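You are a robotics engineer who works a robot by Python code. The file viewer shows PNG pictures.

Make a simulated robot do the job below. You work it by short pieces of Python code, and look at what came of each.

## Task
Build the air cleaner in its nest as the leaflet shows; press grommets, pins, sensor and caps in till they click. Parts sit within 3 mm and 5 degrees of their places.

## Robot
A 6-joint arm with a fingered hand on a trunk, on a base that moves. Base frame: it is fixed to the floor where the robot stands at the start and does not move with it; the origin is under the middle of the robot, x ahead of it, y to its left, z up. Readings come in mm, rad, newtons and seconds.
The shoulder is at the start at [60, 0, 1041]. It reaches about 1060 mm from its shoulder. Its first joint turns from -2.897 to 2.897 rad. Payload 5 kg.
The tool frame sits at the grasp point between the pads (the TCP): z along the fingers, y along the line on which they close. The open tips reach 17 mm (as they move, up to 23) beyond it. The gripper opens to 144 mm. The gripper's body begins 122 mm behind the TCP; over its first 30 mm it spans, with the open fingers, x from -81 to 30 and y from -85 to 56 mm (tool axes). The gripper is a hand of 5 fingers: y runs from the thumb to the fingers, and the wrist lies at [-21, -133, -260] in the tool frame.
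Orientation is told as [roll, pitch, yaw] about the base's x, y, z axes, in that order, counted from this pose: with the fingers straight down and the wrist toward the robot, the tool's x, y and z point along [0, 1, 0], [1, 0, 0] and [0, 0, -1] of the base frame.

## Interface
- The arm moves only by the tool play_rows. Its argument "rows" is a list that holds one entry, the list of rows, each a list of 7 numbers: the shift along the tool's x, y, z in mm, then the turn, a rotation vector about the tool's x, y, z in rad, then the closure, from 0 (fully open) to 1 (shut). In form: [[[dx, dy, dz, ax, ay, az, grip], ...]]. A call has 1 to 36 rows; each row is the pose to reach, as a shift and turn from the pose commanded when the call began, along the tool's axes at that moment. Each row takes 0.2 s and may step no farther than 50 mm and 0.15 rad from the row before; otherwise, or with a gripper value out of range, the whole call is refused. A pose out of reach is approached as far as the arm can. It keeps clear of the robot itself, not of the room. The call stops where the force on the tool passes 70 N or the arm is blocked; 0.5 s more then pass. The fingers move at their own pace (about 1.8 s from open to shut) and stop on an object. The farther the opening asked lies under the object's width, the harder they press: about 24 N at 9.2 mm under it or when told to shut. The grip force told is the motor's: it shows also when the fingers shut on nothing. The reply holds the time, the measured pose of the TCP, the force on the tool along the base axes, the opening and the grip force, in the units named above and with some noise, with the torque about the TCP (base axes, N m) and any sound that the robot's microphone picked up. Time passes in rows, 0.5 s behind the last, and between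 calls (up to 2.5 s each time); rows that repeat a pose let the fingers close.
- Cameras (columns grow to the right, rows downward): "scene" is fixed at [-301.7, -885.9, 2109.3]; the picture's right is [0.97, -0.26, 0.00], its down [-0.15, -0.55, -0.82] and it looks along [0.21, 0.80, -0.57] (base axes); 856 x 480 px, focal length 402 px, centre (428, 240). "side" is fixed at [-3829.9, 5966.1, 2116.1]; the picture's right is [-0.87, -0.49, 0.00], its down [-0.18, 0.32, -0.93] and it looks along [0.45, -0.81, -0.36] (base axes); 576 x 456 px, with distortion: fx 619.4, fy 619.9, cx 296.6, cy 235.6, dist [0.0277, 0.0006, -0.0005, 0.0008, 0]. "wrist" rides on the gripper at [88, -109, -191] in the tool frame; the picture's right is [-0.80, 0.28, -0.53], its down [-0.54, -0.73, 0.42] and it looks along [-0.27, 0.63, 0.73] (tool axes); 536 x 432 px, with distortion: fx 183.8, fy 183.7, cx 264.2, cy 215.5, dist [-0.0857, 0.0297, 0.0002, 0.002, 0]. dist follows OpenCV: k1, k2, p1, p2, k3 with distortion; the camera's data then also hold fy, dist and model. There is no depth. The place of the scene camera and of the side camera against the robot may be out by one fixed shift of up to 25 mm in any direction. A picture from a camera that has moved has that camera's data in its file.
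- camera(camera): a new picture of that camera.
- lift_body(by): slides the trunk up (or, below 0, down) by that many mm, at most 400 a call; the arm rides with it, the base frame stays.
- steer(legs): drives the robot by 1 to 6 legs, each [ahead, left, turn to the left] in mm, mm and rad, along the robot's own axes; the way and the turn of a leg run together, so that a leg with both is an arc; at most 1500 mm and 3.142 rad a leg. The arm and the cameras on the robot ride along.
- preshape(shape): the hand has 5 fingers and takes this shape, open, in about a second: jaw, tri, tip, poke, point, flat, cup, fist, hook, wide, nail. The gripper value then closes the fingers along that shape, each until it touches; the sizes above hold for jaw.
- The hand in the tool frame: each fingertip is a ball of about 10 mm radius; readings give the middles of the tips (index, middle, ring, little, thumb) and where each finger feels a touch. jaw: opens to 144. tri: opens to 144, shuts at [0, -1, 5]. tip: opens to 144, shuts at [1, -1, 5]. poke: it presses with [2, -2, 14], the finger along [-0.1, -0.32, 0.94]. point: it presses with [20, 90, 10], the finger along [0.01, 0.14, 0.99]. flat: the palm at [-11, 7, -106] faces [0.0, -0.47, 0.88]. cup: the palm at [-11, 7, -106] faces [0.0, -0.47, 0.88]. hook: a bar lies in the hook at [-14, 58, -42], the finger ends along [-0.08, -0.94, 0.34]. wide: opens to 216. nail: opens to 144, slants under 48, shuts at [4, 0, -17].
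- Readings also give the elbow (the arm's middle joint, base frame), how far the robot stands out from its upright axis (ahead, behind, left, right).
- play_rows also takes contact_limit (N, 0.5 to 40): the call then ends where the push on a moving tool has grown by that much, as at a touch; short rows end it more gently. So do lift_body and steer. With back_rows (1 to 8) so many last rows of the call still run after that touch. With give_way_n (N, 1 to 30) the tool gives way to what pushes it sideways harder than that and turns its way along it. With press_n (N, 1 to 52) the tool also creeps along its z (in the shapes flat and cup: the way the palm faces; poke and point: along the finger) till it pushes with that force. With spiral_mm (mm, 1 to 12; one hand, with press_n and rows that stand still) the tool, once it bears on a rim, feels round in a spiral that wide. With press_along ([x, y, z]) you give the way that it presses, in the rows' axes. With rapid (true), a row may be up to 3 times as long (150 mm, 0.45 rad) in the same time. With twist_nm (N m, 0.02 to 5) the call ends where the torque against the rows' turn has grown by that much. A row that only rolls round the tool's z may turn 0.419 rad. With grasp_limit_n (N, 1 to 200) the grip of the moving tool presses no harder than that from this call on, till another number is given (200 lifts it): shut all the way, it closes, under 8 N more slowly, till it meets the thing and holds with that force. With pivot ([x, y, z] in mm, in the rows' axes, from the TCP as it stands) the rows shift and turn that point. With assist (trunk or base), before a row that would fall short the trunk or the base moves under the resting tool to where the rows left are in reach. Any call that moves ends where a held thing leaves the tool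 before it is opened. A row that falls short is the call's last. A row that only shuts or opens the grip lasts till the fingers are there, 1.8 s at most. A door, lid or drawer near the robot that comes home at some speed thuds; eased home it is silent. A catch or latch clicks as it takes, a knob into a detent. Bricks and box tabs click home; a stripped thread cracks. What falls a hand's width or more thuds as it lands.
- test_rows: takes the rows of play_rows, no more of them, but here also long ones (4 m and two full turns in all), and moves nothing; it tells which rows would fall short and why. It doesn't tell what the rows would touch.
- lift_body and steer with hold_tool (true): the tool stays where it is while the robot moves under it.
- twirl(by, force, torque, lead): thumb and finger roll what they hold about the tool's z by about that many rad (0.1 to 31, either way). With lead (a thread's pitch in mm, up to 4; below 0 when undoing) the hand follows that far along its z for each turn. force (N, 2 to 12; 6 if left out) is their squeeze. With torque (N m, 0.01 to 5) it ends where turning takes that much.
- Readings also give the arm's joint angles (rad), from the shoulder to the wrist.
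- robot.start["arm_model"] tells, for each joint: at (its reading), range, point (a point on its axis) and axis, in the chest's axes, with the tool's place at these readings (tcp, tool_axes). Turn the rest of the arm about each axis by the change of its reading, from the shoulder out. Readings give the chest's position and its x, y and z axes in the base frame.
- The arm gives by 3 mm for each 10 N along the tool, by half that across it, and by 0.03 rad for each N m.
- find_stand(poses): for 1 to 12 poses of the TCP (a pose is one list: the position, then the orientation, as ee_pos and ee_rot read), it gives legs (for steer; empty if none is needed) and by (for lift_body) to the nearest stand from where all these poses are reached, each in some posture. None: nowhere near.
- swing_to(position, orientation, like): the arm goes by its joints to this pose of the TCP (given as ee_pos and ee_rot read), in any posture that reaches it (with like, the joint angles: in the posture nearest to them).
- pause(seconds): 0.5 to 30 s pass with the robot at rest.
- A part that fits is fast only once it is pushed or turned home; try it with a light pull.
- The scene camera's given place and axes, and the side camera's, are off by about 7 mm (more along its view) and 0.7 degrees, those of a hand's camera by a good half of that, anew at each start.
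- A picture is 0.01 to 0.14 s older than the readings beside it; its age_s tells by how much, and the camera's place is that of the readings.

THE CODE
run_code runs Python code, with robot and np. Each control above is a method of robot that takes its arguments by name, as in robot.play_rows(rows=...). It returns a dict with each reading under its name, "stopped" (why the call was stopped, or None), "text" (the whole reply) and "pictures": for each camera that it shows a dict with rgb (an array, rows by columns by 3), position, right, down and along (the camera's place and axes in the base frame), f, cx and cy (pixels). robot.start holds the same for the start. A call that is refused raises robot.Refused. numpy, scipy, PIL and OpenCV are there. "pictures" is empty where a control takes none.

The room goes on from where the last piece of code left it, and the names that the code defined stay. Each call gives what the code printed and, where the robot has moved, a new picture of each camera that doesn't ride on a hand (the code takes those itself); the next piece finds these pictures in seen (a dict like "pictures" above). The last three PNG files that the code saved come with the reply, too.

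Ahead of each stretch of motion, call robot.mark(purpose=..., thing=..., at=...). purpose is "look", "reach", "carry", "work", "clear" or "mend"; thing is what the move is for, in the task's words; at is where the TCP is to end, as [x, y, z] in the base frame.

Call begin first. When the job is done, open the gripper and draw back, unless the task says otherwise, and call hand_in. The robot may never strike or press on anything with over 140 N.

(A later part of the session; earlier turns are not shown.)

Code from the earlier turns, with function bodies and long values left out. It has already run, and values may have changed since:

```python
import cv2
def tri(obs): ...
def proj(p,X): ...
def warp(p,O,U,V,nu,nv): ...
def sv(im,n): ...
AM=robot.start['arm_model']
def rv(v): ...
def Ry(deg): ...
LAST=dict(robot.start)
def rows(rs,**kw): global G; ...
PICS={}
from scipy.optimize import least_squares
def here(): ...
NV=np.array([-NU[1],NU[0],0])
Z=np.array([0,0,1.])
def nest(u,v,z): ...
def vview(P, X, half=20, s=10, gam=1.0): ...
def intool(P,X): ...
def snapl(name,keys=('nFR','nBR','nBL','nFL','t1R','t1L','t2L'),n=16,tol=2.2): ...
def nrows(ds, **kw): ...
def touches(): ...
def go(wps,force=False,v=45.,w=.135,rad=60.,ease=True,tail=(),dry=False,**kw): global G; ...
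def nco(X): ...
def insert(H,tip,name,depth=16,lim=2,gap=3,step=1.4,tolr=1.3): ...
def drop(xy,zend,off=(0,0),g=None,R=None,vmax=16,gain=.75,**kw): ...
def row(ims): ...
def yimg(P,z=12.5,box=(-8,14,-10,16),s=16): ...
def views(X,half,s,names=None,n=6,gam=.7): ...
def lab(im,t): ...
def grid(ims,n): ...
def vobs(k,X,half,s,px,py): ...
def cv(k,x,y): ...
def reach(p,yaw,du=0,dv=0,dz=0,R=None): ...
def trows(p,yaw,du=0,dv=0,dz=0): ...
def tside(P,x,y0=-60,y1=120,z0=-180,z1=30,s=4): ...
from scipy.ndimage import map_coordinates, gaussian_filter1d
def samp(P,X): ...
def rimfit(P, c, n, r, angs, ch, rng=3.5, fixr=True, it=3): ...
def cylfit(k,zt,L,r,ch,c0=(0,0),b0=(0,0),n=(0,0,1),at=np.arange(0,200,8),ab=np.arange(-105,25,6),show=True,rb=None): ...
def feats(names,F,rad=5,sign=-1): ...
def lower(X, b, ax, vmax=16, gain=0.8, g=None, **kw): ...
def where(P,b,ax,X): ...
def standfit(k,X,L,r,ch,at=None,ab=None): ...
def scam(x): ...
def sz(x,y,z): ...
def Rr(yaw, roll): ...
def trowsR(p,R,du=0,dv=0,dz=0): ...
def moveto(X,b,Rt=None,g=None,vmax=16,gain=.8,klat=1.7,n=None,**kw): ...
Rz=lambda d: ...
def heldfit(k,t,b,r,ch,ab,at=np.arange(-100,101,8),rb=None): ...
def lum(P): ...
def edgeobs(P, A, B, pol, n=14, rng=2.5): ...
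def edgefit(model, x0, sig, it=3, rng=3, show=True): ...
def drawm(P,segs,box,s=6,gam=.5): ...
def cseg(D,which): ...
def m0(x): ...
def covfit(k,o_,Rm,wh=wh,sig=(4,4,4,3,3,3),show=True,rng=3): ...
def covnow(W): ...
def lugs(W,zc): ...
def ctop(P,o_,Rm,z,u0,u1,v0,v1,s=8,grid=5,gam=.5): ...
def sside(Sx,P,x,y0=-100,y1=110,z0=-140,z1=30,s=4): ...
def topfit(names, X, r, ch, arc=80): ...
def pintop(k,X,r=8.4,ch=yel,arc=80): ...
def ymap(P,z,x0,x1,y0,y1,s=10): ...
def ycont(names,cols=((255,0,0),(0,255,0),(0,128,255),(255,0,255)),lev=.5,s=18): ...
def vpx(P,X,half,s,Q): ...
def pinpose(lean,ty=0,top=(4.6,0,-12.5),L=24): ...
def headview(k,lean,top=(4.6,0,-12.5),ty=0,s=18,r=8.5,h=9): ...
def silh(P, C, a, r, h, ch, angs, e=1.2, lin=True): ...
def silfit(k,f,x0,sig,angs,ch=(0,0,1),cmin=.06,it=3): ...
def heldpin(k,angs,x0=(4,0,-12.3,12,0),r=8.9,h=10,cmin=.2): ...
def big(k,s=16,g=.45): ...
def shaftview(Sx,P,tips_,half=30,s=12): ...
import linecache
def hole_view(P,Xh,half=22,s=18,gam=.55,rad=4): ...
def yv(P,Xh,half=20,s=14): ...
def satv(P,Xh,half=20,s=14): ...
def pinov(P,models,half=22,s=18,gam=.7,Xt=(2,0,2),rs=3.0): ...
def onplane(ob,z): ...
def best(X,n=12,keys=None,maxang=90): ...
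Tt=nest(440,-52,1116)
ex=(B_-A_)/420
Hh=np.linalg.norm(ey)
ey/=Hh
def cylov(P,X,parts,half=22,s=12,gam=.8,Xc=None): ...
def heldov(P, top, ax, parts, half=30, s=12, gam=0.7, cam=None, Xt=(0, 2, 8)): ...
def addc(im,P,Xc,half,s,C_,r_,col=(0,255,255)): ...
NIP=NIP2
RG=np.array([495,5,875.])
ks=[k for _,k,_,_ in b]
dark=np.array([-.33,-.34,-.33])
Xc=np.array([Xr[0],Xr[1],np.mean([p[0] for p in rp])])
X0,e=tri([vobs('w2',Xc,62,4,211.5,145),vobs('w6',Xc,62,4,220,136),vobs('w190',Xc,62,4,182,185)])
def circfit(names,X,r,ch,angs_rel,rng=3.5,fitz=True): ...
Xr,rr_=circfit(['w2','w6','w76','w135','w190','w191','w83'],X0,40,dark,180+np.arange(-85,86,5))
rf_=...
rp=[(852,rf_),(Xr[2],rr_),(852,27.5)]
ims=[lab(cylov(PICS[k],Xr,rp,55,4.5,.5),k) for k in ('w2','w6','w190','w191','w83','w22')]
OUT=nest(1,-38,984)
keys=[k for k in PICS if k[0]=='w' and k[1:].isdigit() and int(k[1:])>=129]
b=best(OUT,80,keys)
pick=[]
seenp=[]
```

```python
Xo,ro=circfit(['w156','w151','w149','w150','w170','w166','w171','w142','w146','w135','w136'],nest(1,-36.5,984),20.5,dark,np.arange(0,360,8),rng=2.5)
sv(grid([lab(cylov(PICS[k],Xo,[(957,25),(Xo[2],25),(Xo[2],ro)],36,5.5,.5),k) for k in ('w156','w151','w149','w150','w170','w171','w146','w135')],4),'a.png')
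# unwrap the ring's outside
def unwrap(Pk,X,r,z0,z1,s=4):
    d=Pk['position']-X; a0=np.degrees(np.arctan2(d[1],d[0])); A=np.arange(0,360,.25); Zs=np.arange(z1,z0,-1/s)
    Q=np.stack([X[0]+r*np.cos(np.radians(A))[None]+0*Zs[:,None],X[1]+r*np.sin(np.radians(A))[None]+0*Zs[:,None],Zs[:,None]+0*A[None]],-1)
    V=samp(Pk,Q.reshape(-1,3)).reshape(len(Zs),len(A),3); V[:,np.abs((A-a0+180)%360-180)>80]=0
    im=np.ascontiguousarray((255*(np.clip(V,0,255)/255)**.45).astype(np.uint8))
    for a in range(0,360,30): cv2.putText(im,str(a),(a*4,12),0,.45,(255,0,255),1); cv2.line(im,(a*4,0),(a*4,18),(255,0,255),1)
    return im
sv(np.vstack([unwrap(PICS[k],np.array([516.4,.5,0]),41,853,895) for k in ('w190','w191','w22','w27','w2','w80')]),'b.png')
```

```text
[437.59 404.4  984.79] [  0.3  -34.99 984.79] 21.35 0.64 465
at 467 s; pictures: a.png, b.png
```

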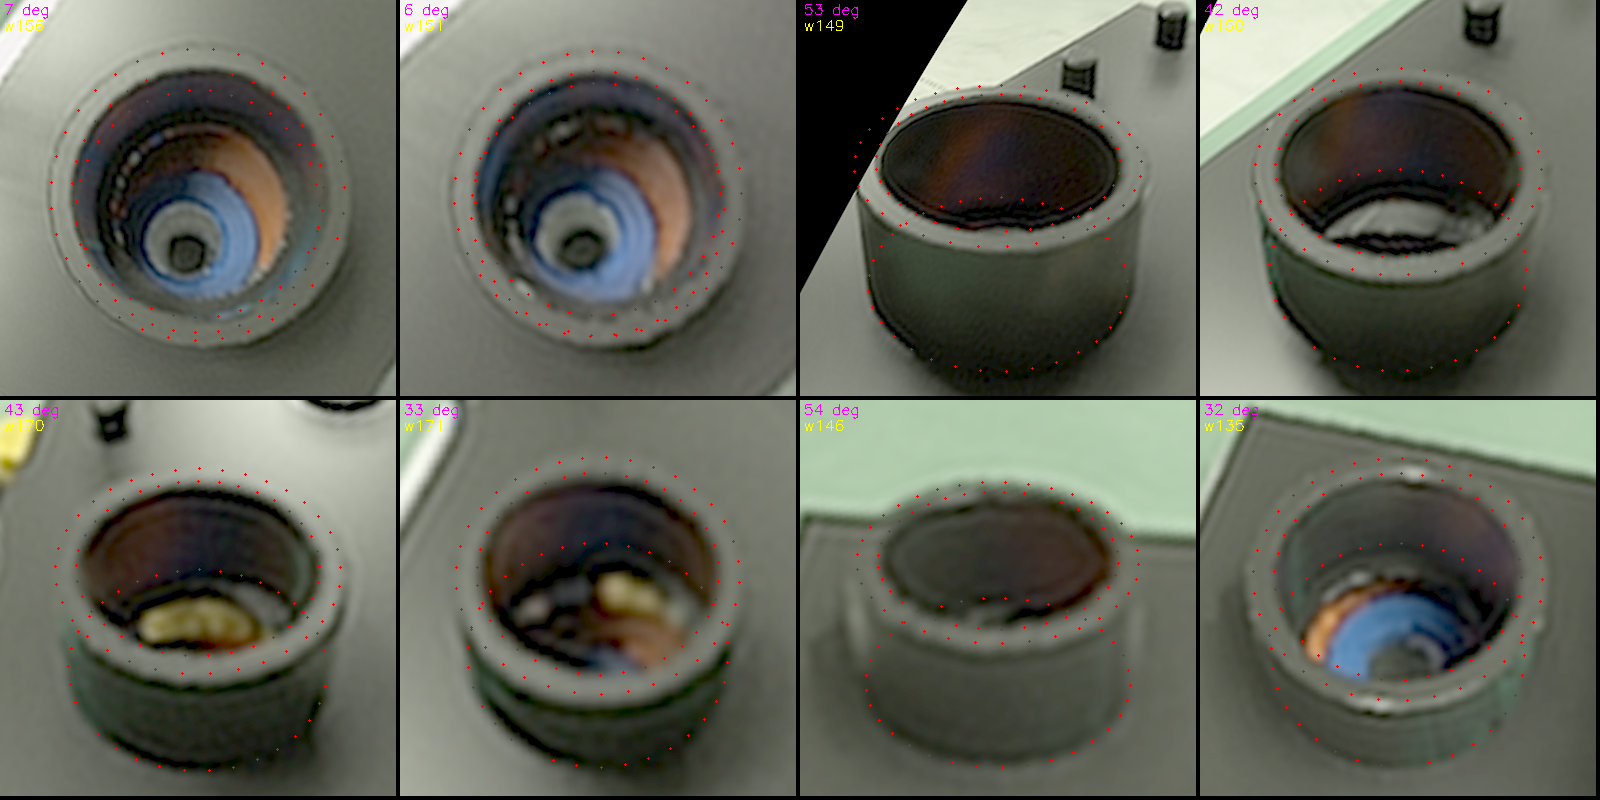

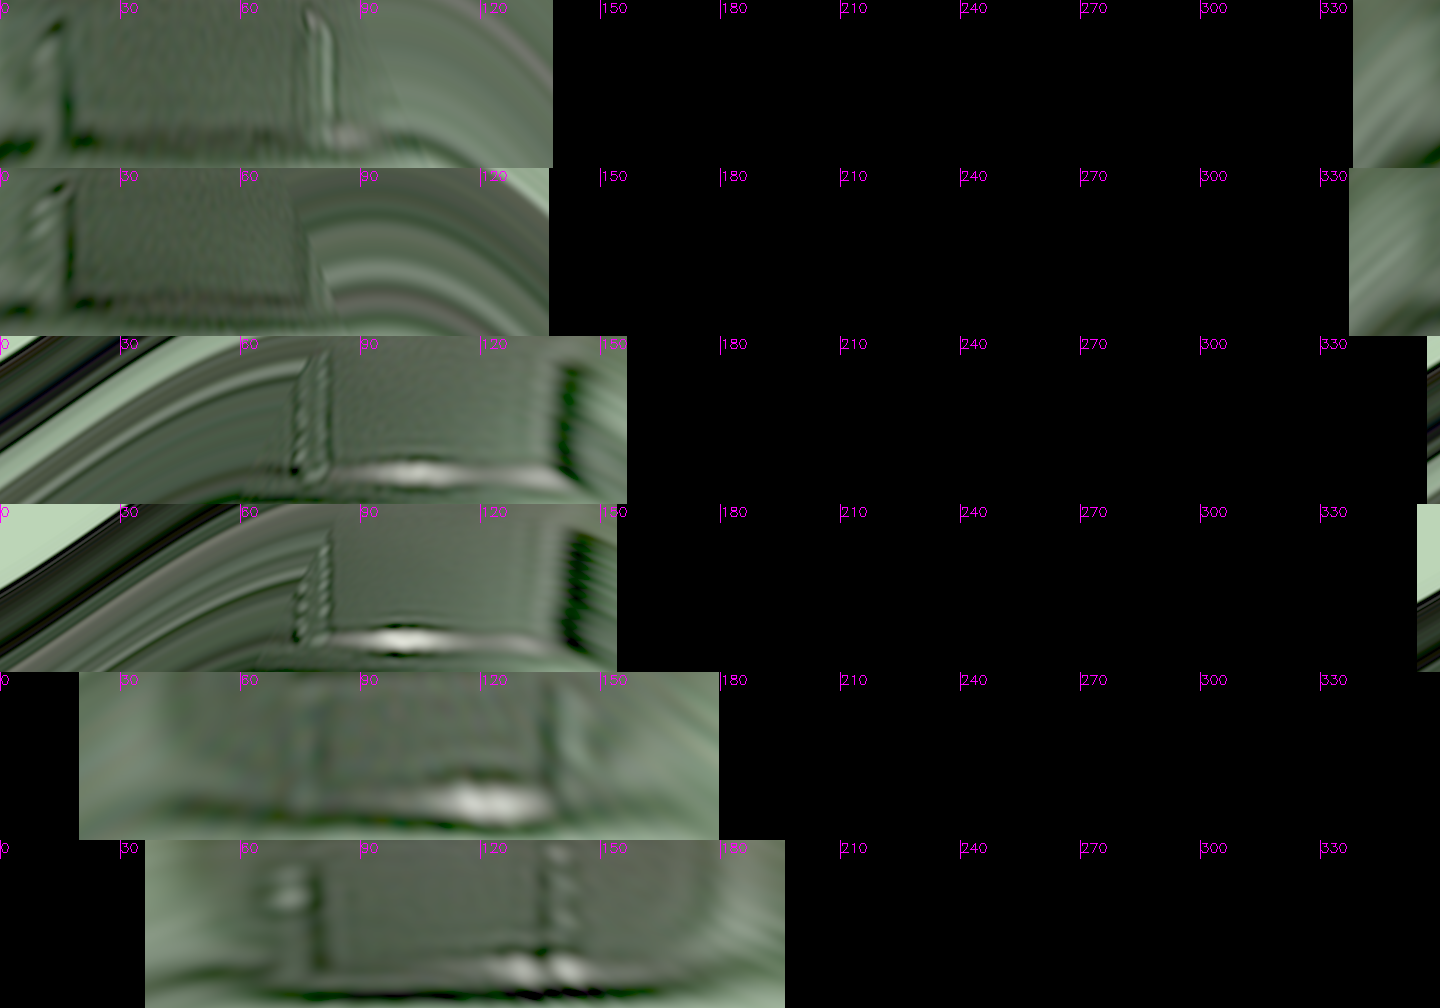

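```python
RT=np.array([516.4,.5,896.7]); OUT=Xo.copy()
RGp=np.array([.8,1.2,-8.])
for yaw in (-12,-72):
    R_=Ry(yaw)@rv(np.radians([-1.5,0,0])); print(yaw,trowsR(RT-R_@RGp,R_)[:22],np.round(reach(RT-R_@RGp,0,R=R_)[1:],2),reach(RT-R_@RGp,0,R=R_)[0])
    R_=Ry(yaw-5)@rv(np.radians([-1.5,0,0]))
    for z in (995,1065): print('  ',z,trowsR(np.r_[OUT[:2],z],R_)[:22],np.round(reach(np.r_[OUT[:2],z],0,R=R_)[1:],2))
def lv(k,x0,y0,w,h,s=11): 
    im=warp(PICS[k],Tt+ex*x0+ey*y0,ex/s,ey/s,int(w*s),int(h*s)).astype(float); return np.clip((im-20)*1.7,0,255).astype(np.uint8)
sv(row([lv('w190',150,Hh*.68+10,65,60),lv('w191',150,Hh*.68+10,65,60)]),'a.png')
sv(row([lv('w172',150,Hh*.68+8,65,60),lv('w179',25,Hh*.62+45,65,60)]),'b.png')
```

```text
Traceback (most recent call last):
  File "code262", line 4, in <module>
    R_=Ry(yaw)@rv(np.radians([-1.5,0,0])); print(yaw,trowsR(RT-R_@RGp,R_)[:22],np.round(reach(RT-R_@RGp,0,R=R_)[1:],2),reach(RT-R_@RGp,0,R=R_)[0])
                                                                                        ~~~~~^^^^^^^^^^^^^^^^^^
  File "code111", line 7, in reach
    return q,e,s,marg(q)
                 ~~~~^^^
  File "code5", line 29, in marg
    def marg(q): return min(min(q[i]-RG[i,0],RG[i,1]-q[i]) for i in JI)
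                        ~~~^^^^^^^^^^^^^^^^^^^^^^^^^^^^^^^^^^^^^^^^^^^^
  File "code5", line 29, in <genexpr>
    def marg(q): return min(min(q[i]-RG[i,0],RG[i,1]-q[i]) for i in JI)
                                     ~~^^^^^
IndexError: too many indices for array: array is 1-dimensional, but 2 were indexed
at 467 s; pictures: scene, side
```

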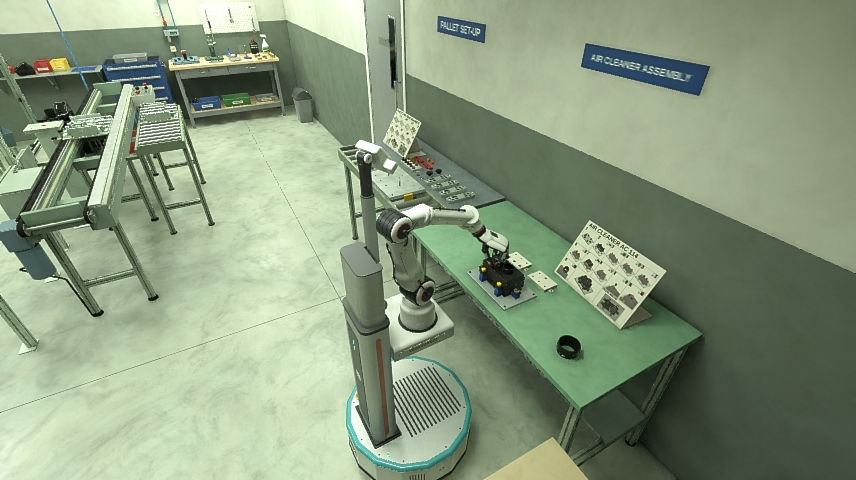

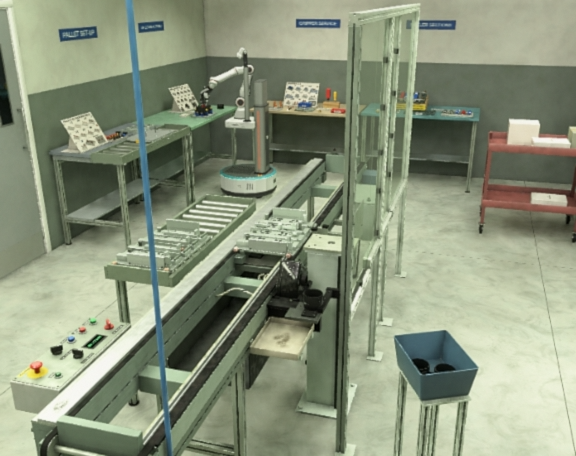

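```python
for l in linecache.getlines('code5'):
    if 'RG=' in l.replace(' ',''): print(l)
am=robot.start['arm_model']; print(type(am), list(am.keys()) if isinstance(am,dict) else len(am))
```

```text
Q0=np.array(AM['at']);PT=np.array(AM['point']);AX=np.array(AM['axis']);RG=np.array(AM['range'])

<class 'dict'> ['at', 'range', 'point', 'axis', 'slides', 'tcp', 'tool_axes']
at 467 s; pictures: none, as the robot has not moved
```

```python
RG=np.array(AM['range'])
for yaw in (-12,-72):
    R_=Ry(yaw)@rv(np.radians([-1.5,0,0])); print(yaw,trowsR(RT-R_@RGp,R_)[:22],np.round(reach(RT-R_@RGp,0,R=R_)[1:],2),reach(RT-R_@RGp,0,R=R_)[0])
    R_=Ry(yaw-5)@rv(np.radians([-1.5,0,0]))
    for z in (995,1065): print('  ',z,trowsR(np.r_[OUT[:2],z],R_)[:22],np.round(reach(np.r_[OUT[:2],z],0,R=R_)[1:],2))
def lv(k,x0,y0,w,h,s=11): 
    im=warp(PICS[k],Tt+ex*x0+ey*y0,ex/s,ey/s,int(w*s),int(h*s)).astype(float); return np.clip((im-20)*1.7,0,255).astype(np.uint8)
sv(row([lv('w190',150,Hh*.68+10,65,60),lv('w191',150,Hh*.68+10,65,60)]),'a.png')
sv(row([lv('w172',150,Hh*.68+8,65,60),lv('w179',25,Hh*.62+45,65,60)]),'b.png')
```

```text
-12 every row is in reach  [0.   0.2  0.68] [ 0.96  0.3   0.    1.89  0.61  0.53 -1.24]
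   995 every row is in reach  [0.   0.26 0.27]
   1065 every row is in reach  [0.   0.29 0.41]
-72 every row is in reach  [0.   0.27 0.68] [ 0.68  0.3   0.    1.88 -1.05  0.76  1.25]
   995 every row is in reach  [0.   0.41 0.61]
   1065 every row is in reach  [0.   0.39 0.73]
at 467 s; pictures: scene, side, a.png, b.png
```

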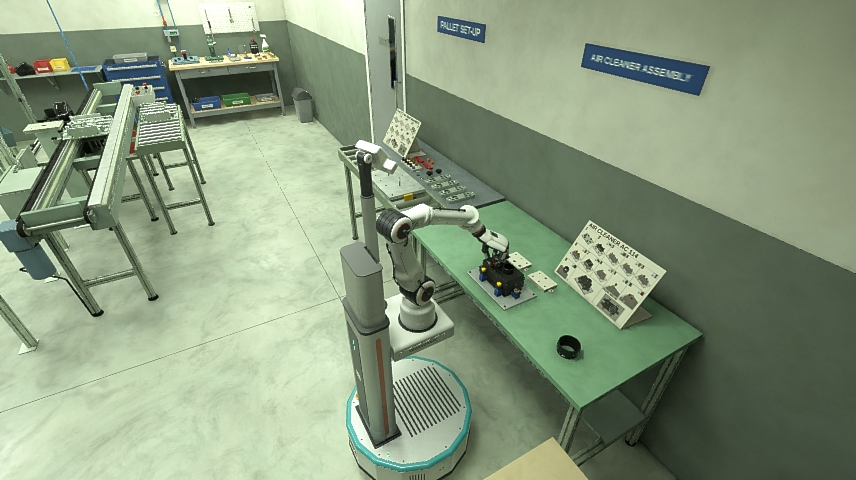

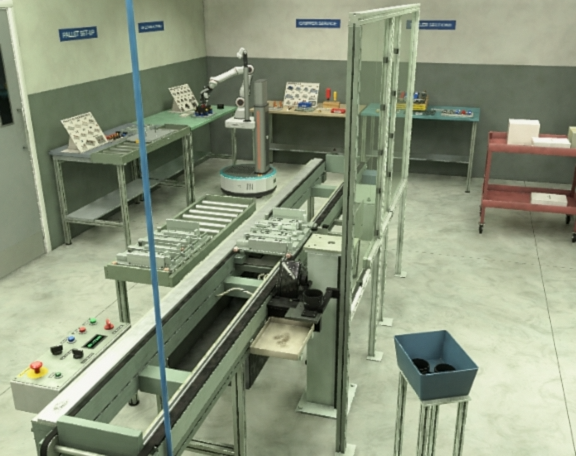

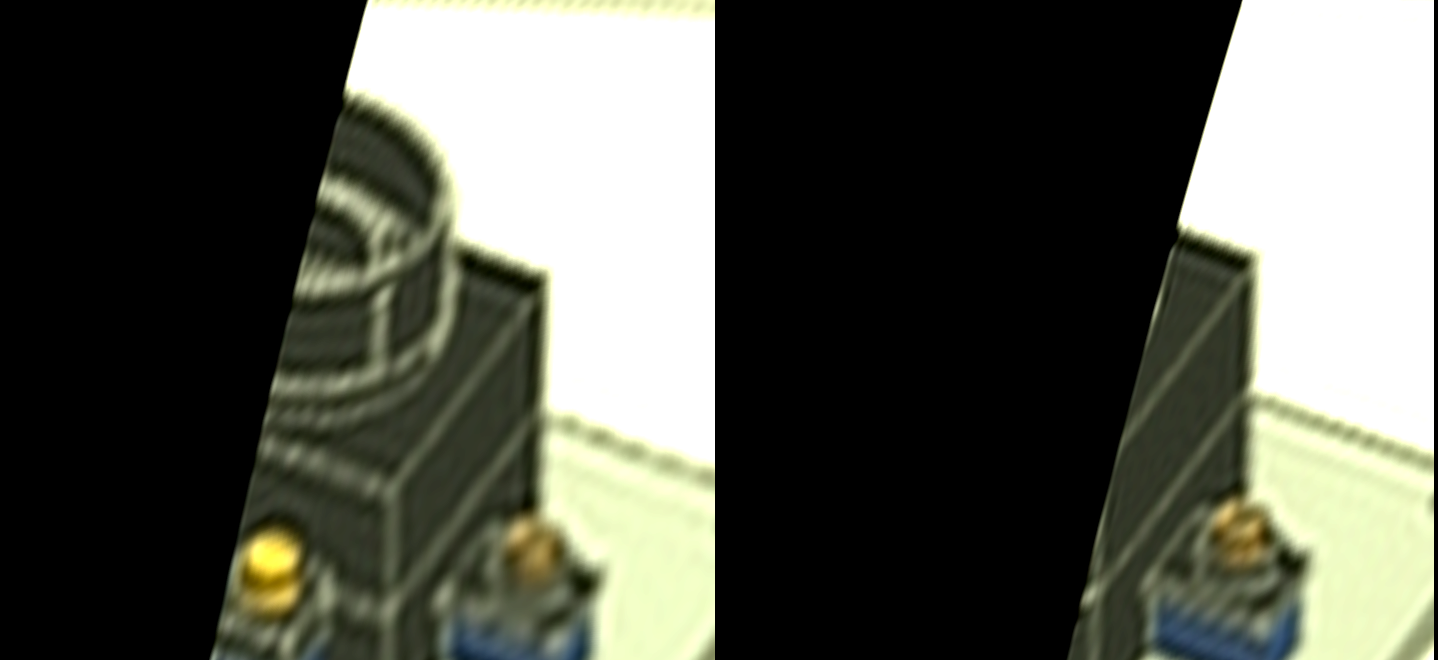

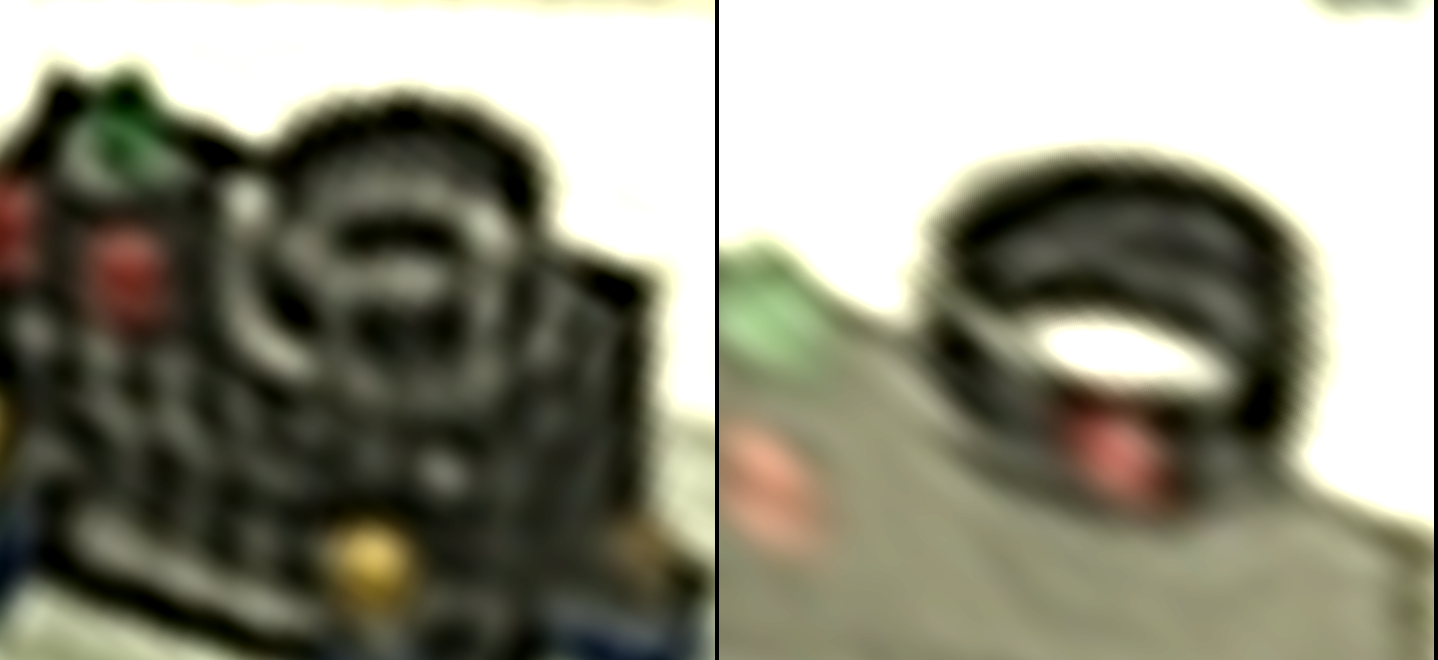

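```python
robot.mark(purpose='clear',thing='red cap 2',at=[float(x) for x in here()[0]+[0,0,52]])
nrows([(0,0,2,.9),(0,0,3.5,.86),(0,0,9,.84),(0,0,27,.84),(0,-3,54,.84)])
P=snapl('w197',n=16)
Rk=Ry(-12)@rv(np.radians([-1.5,0,0]))
robot.mark(purpose='reach',thing='ring',at=[float(x) for x in RT-Rk@RGp])
pe=RT+[0,0,55]-Rk@RGp
wps=[(nest(-22,-90,1048),Rk,.72),(pe+[0,0,45.]+50*NV,Rk,.3),(pe,Rk,.3)]
go(wps,v=44,rad=80)
P=snapl('w198')
Xr2,rr2=circfit(['w198'],RT,40.5,dark,180+np.arange(-110,111,5),fitz=False)
Xf2,rf2=circfit(['w198'],np.r_[RT[:2],853.5],40.3,dark,np.arange(-70,71,5),fitz=False)
where(P,RGp,np.array([0,0,1.]),Xr2); print(np.array(LAST['fingertips'])[[0,1,4]])
im=vview(PICS['w197'],NIP['R'],26,12,.7)
for z in (957,973): addc(im,PICS['w197'],NIP['R'],26,12,np.r_[NIP['R'][:2],z],8.5)
sv(row([cylov(P,RT,[(852,40.3),(896.7,40.3),(852,27.3)],75,6,.55),im]),'a.png')
```

```text
t 468.7 p [ 394.1  458.9 1027.7] rpy [ -0.29  -1.55 -13.92] F [0.1, 0.2, 0.1] w 24.2 gf 0.0 stop None | joints allow a turn about the tool's z of: [3.316, -0.349] / stops so far: 1, the hardest at 86 N
w197 ['nBL', 'nFL', 't1R', 't1L', 't2L'] [ 393.11  457.98 1029.05] [ -0.29  -1.58 -13.88]
rows 13 maxerr 0.0001 minsv 0.22 minmarg 0.27 maxdq 0.21 qend [ 0.97  0.23  0.    1.83  0.44  0.65 -1.11]
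t 472.5 p [517.5   2.2 941.5] rpy [  0.17  -1.2  -12.09] F [-0.4, 0.2, -0.2] w 99.1 gf 0.0 stop None | joints allow a turn about the tool's z of: [0.175, -1.571] / stops so far: 1, the hardest at 86 N
w198 [] [517.03   1.72 941.44] [  0.15  -1.21 -12.06]
[517.2  -0.2 896.7] [ -12.66 -447.14  896.7 ] 40.56 0.49 44
[516.77  -0.28 853.5 ] [ -13.09 -447.12  853.5 ] 41.91 0.28 27
off [ 1.53  2.18 52.77] lean [ 1.16 -0.38]
[[ 12.7  60.    6.1]
 [-11.9  59.9   5.6]
 [ -0.4 -62.1   4.4]]
at 473 s; pictures: scene, side, a.png
```

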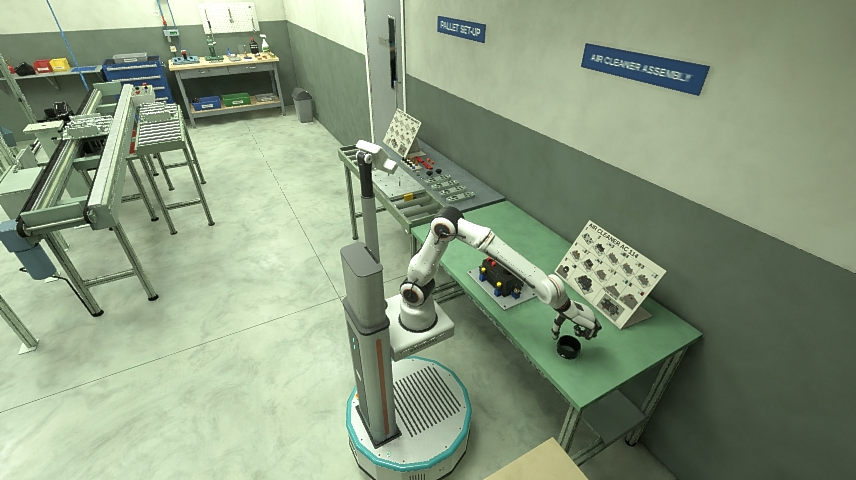

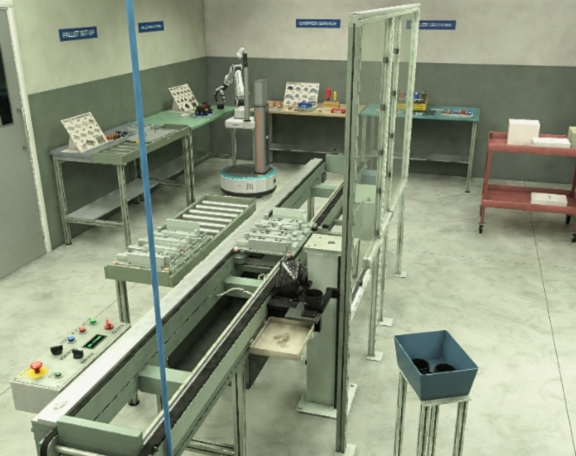

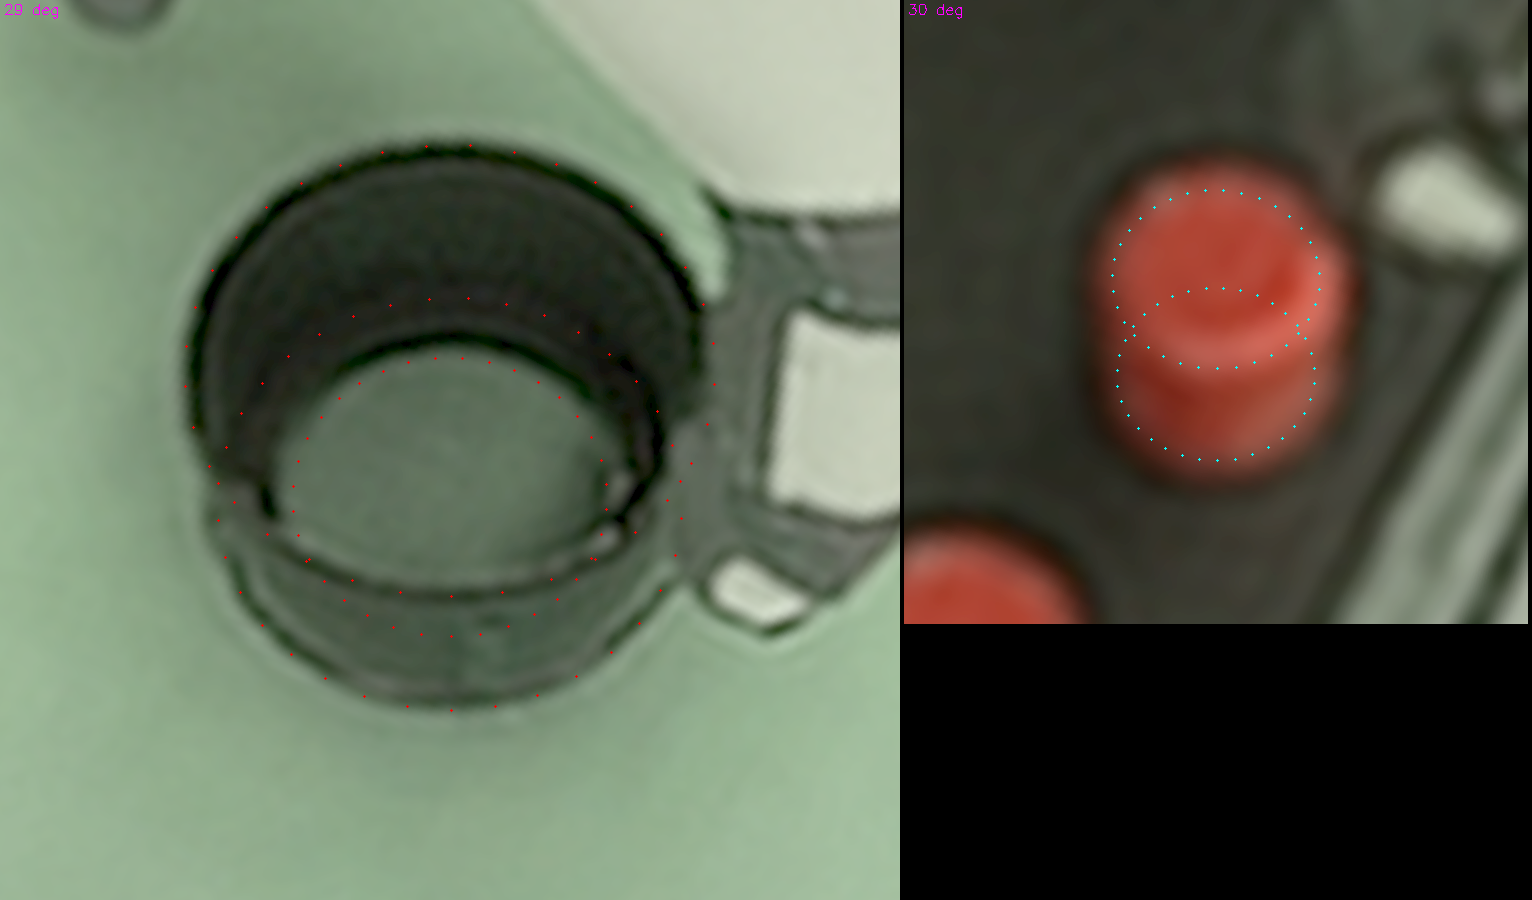

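```python
RT=np.array([517.0,-.2,896.7])
moveto(RT,RGp,Rk,vmax=14,klat=2.0,g=.34)
P=snapl('w199')
Xr3,rr3=circfit(['w199'],RT,40.5,dark,180+np.r_[np.arange(-120,-85,4),np.arange(-40,41,4),np.arange(85,121,4)],fitz=False)
where(P,RGp,np.array([0,0,1.]),RT); print(intool(P,Xr3),touches())
sv(row([cylov(P,RT,[(852,41),(896.7,40.5),(852,28.5)],75,6,.55)]),'a.png')
```

```text
corr [-0.96 -1.97] turn [-0.29 -0.15 -0.06] rows 6
t 474.1 p [515.9  -1.8 888.5] rpy [  0.11  -1.6  -11.97] F [-0.5, -0.1, 0.7] w 93.3 gf 0.1 stop None | joints allow a turn about the tool's z of: [0.175, -1.571] / stops so far: 1, the hardest at 86 N
w199 [] [515.77  -2.17 888.79] [  0.11  -1.66 -11.94]
[521.1   -0.03 896.7 ] [  -8.82 -447.85  896.7 ] 38.43 1.21 28
off [-0.43 -1.34  0.12] lean [ 1.55 -0.59]
[ 3.21  5.   -7.77] [None, None, None, None, None]
at 474 s; pictures: scene, side, a.png
```

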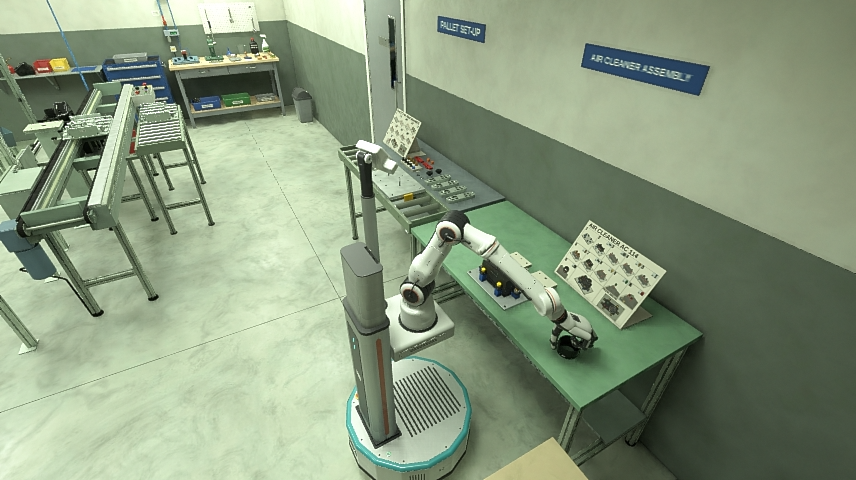

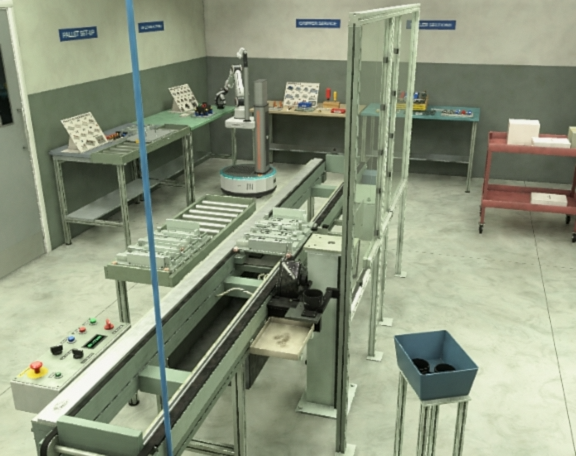

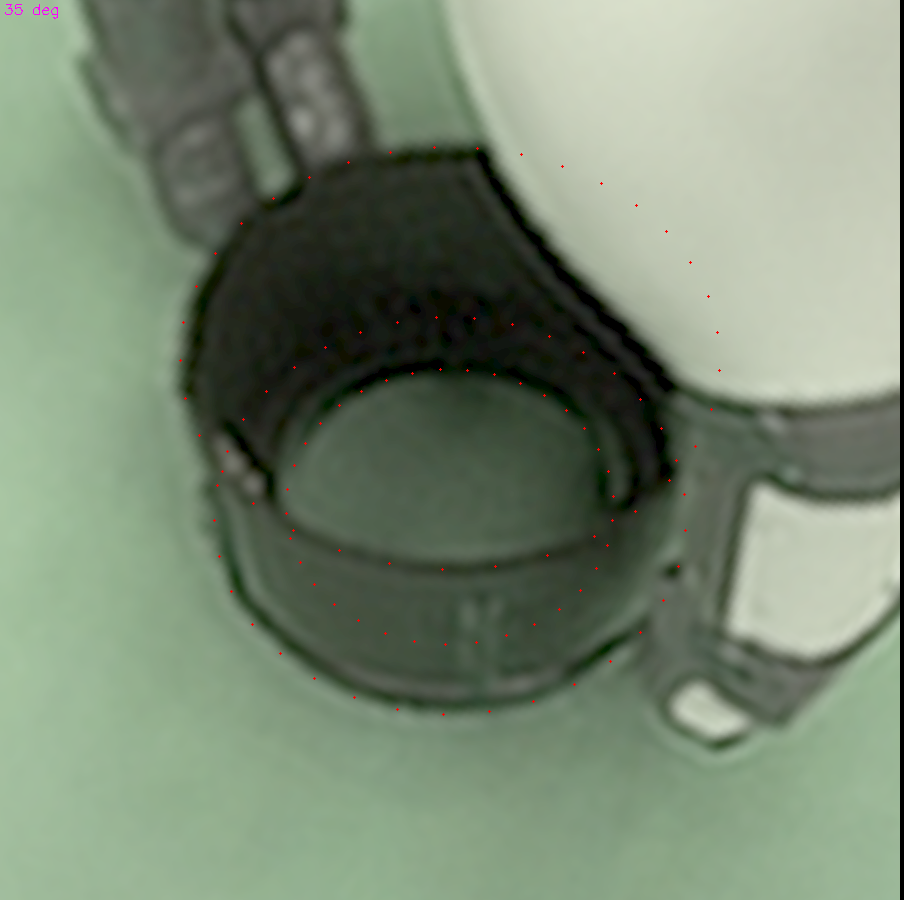

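```python
d=[1.0,-.1,0]
rows([[*d,0,0,0,.42],[*d,0,0,0,1]],grasp_limit_n=14)
print(touches(),np.array(LAST['fingertips'])[[0,1,4]])
P=snapl('w200')
rt=intool(P,RT); ra=P['R'].T@-Z; print(rt,ra)
RP=[(0,40.5),(44.7,41),(44.7,28.5)]
sv(row([heldov(P,rt,ra,RP,70,6,.55,Xt=(0,0,14))]),'a.png')
```

```text
t 475.3 p [516.3   0.3 889.1] rpy [  0.11  -1.6  -11.97] F [-0.4, -0.3, 0.8] w 76.5 gf 14.1 stop None | touch: [[11.3, 40.8, 5.6], [-10.3, 40.4, 4.9], -, -, [0.8, -40.9, 3.7]] / joints allow a turn about the tool's z of: [0.175, -1.571] / stops so far: 1, the hardest at 86 N
[[11.3, 40.8, 5.6], [-10.3, 40.4, 4.9], None, None, [0.8, -40.9, 3.7]] [[ 13.3  48.5   6.2]
 [-12.2  48.    6. ]
 [  0.8 -49.8   3.8]]
w200 [] [515.41   0.14 888.95] [  0.09  -1.62 -11.9 ]
[ 0.01  1.85 -7.7 ] [-0.   -0.03  1.  ]
at 475 s; pictures: scene, side, a.png
```

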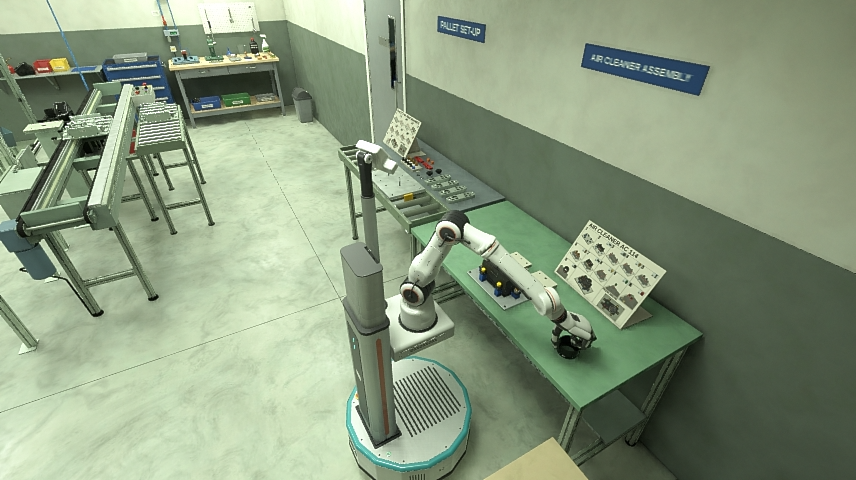

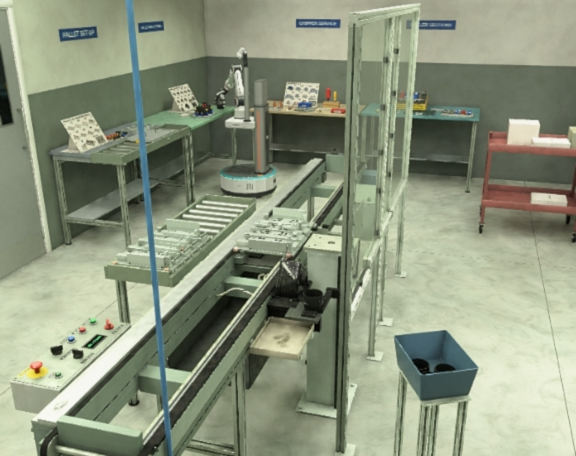

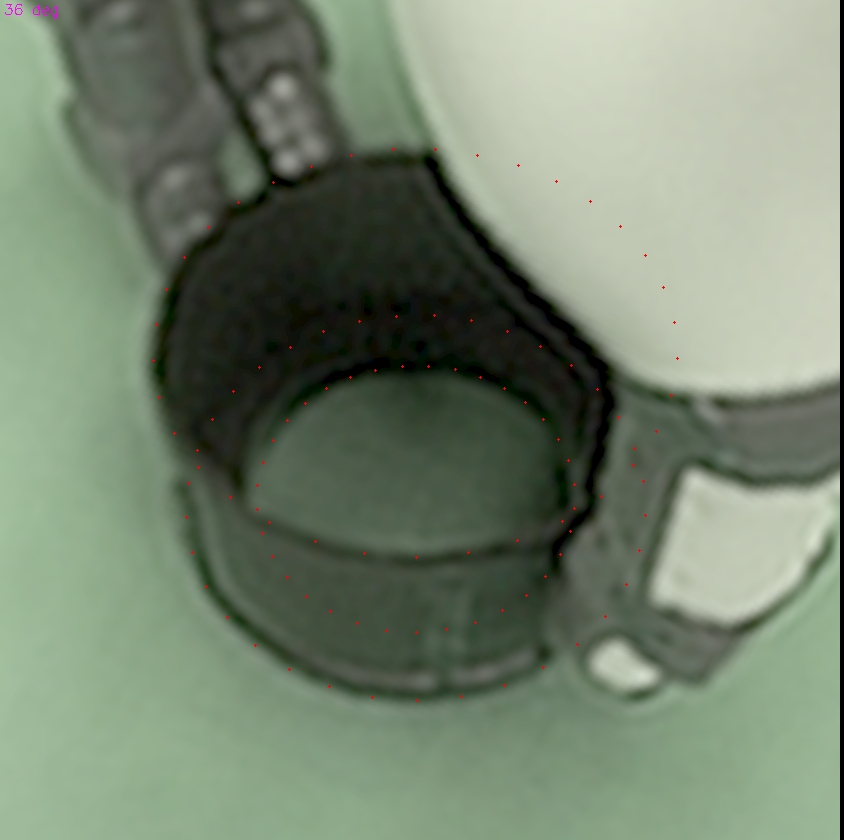

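```python
rt=np.array([.5,1.4,-7.7]); rb=rt+44.7*ra
Ro=Ry(-17)@rv(np.radians([-1.6,0,0]))
robot.mark(purpose='carry',thing='ring',at=[float(x) for x in np.r_[OUT[:2],957]-Ro@rb])
pe=OUT+[0,0,26]-Ro@rb
pa,Ra=here()
wps=[(pa+[0,0,70.],Ra,1.),(nest(-6,-230,1068),Ro,1.),(pe+[0,0,12.]-32*NV,Ro,1.),(pe,Ro,1.)]
go(wps,v=38,rad=60)
P=snapl('w201',n=30); print(touches())
where(P,rb,ra,OUT)
Xc=P['tcp']+P['R']@np.array([0,0,30.])
im=heldov(P,rt,ra,RP,72,6,.55,Xt=(0,0,30)); addc(im,P,Xc,72,6,OUT,26.2); addc(im,P,Xc,72,6,OUT,21.4)
sv(row([im,vview(P,Xc,72,6,.5)]),'a.png')
```

```text
rows 15 maxerr 0.0000 minsv 0.22 minmarg 0.36 maxdq 0.16 qend [-0.05 -0.39  0.    2.2  -0.76  0.94  0.6 ]
t 479.3 p [ 434.6  404.5 1048.1] rpy [ -0.06  -1.49 -16.9 ] F [-0.8, -0.4, -0.8] w 75.4 gf 14.0 stop None | touch: [[10.8, 40.6, 5.0], [-9.8, 39.9, 4.9], -, -, [1.0, -41.3, 4.4]] / joints allow a turn about the tool's z of: [3.491, -2.443] / stops so far: 1, the hardest at 86 N
w201 ['nBL', 'nFL', 't1R', 't1L', 't2L'] [ 435.43  404.52 1048.58] [ -0.03  -1.57 -16.86]
[[10.8, 40.6, 5.0], [-9.8, 39.9, 4.9], None, None, [1.0, -41.3, 4.4]]
off [-0.88  0.39 26.82] lean [-0.11 -0.08]
at 479 s; pictures: scene, side, a.png
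```

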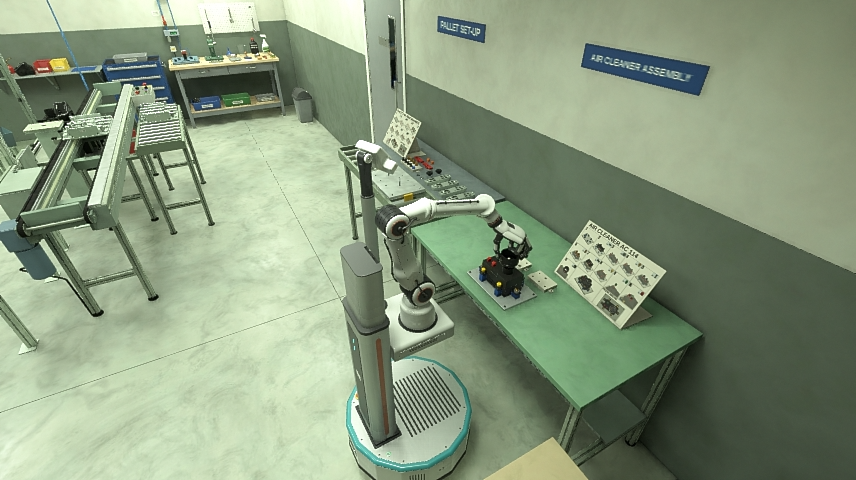

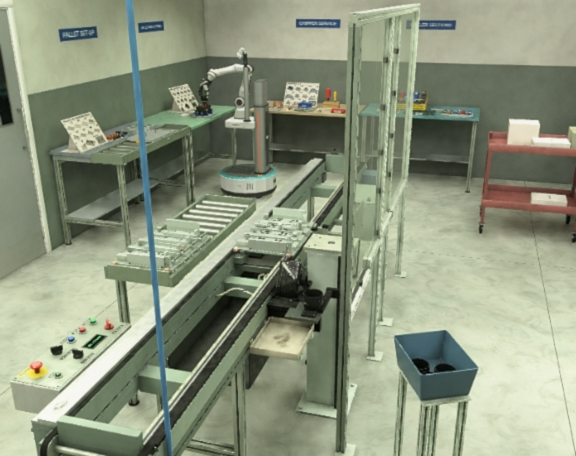

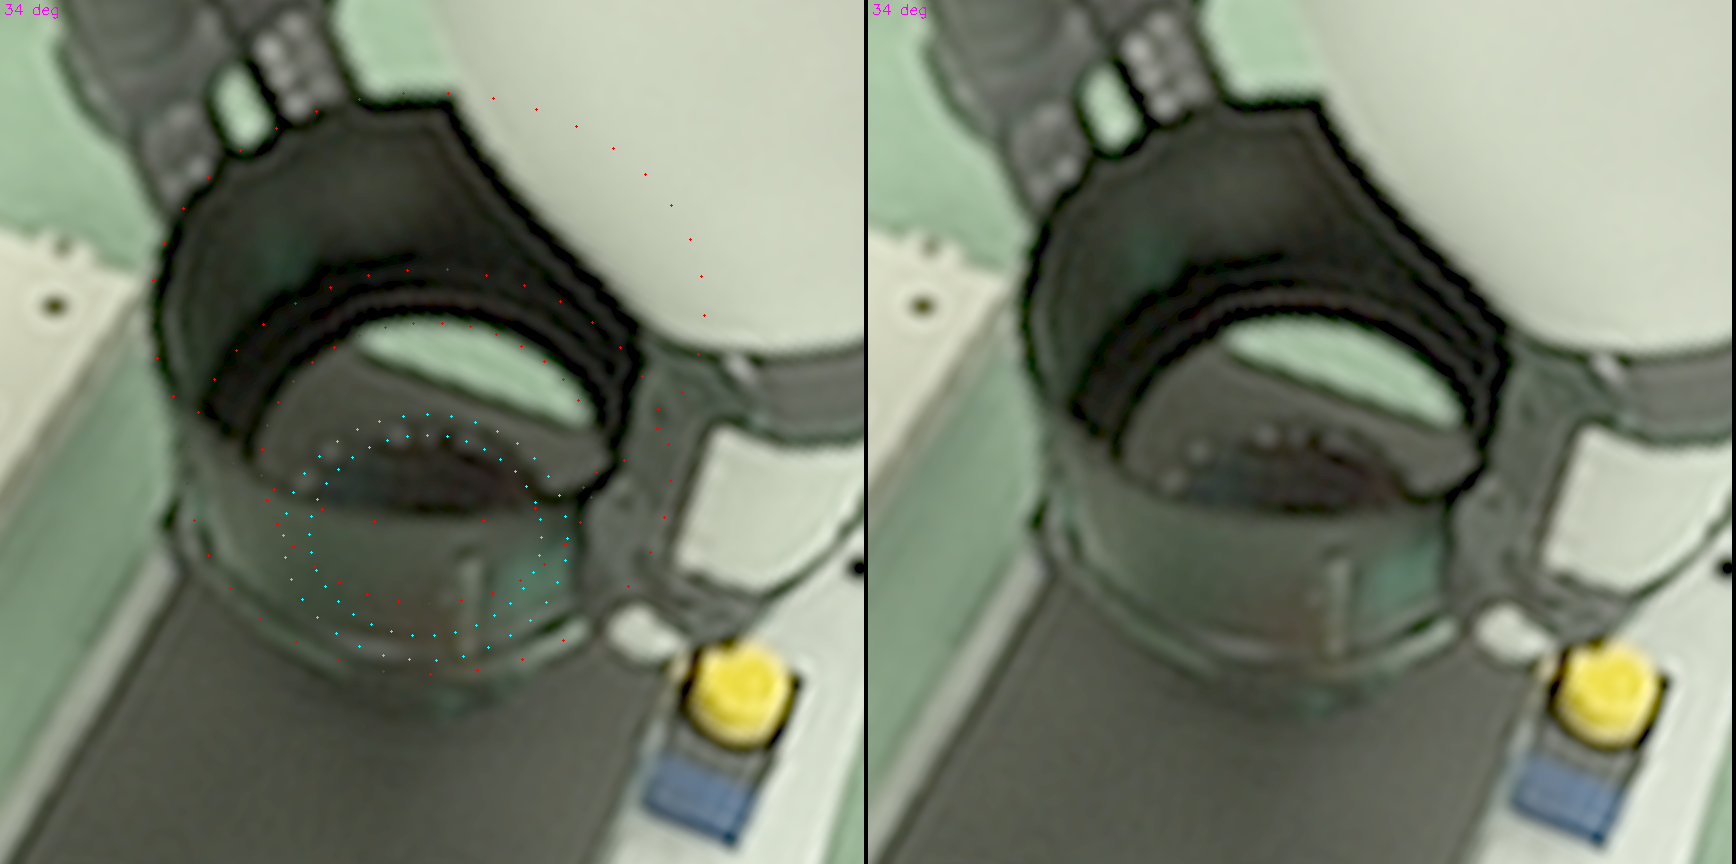

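```python
lower(OUT+[0,0,3],rb,ra,vmax=10)
P=snapl('w202',n=30); print(touches())
where(P,rb,ra,OUT)
Xc=P['tcp']+P['R']@np.array([0,0,36.])
im=heldov(P,rt,ra,RP,48,9,.5,Xt=(0,0,36)); addc(im,P,Xc,48,9,OUT,26.2); addc(im,P,Xc,48,9,OUT,21.4)
sv(row([im,vview(P,Xc,48,9,.45)]),'a.png')
```

```text
corr [ 0.76 -0.15] turn [-0.06  0.12  0.  ] rows 4
t 480.6 p [ 436.4  403.7 1023.7] rpy [ -0.06  -1.6  -16.84] F [-0.7, -0.1, -0.3] w 75.4 gf 13.6 stop None | touch: [[11.4, 40.8, 4.7], [-10.2, 39.8, 4.2], -, -, [0.6, -41.2, 4.1]] / joints allow a turn about the tool's z of: [3.491, -0.349] / stops so far: 1, the hardest at 86 N
w202 ['nBL', 'nFL', 't1R', 't1L', 't2L'] [ 436.64  403.16 1024.32] [ -0.09  -1.61 -16.84]
[[11.4, 40.8, 4.7], [-10.2, 39.8, 4.2], None, None, [0.6, -41.2, 4.1]]
off [-0.   -1.25  2.56] lean [-0.1  -0.15]
at 481 s; pictures: scene, side, a.png
```

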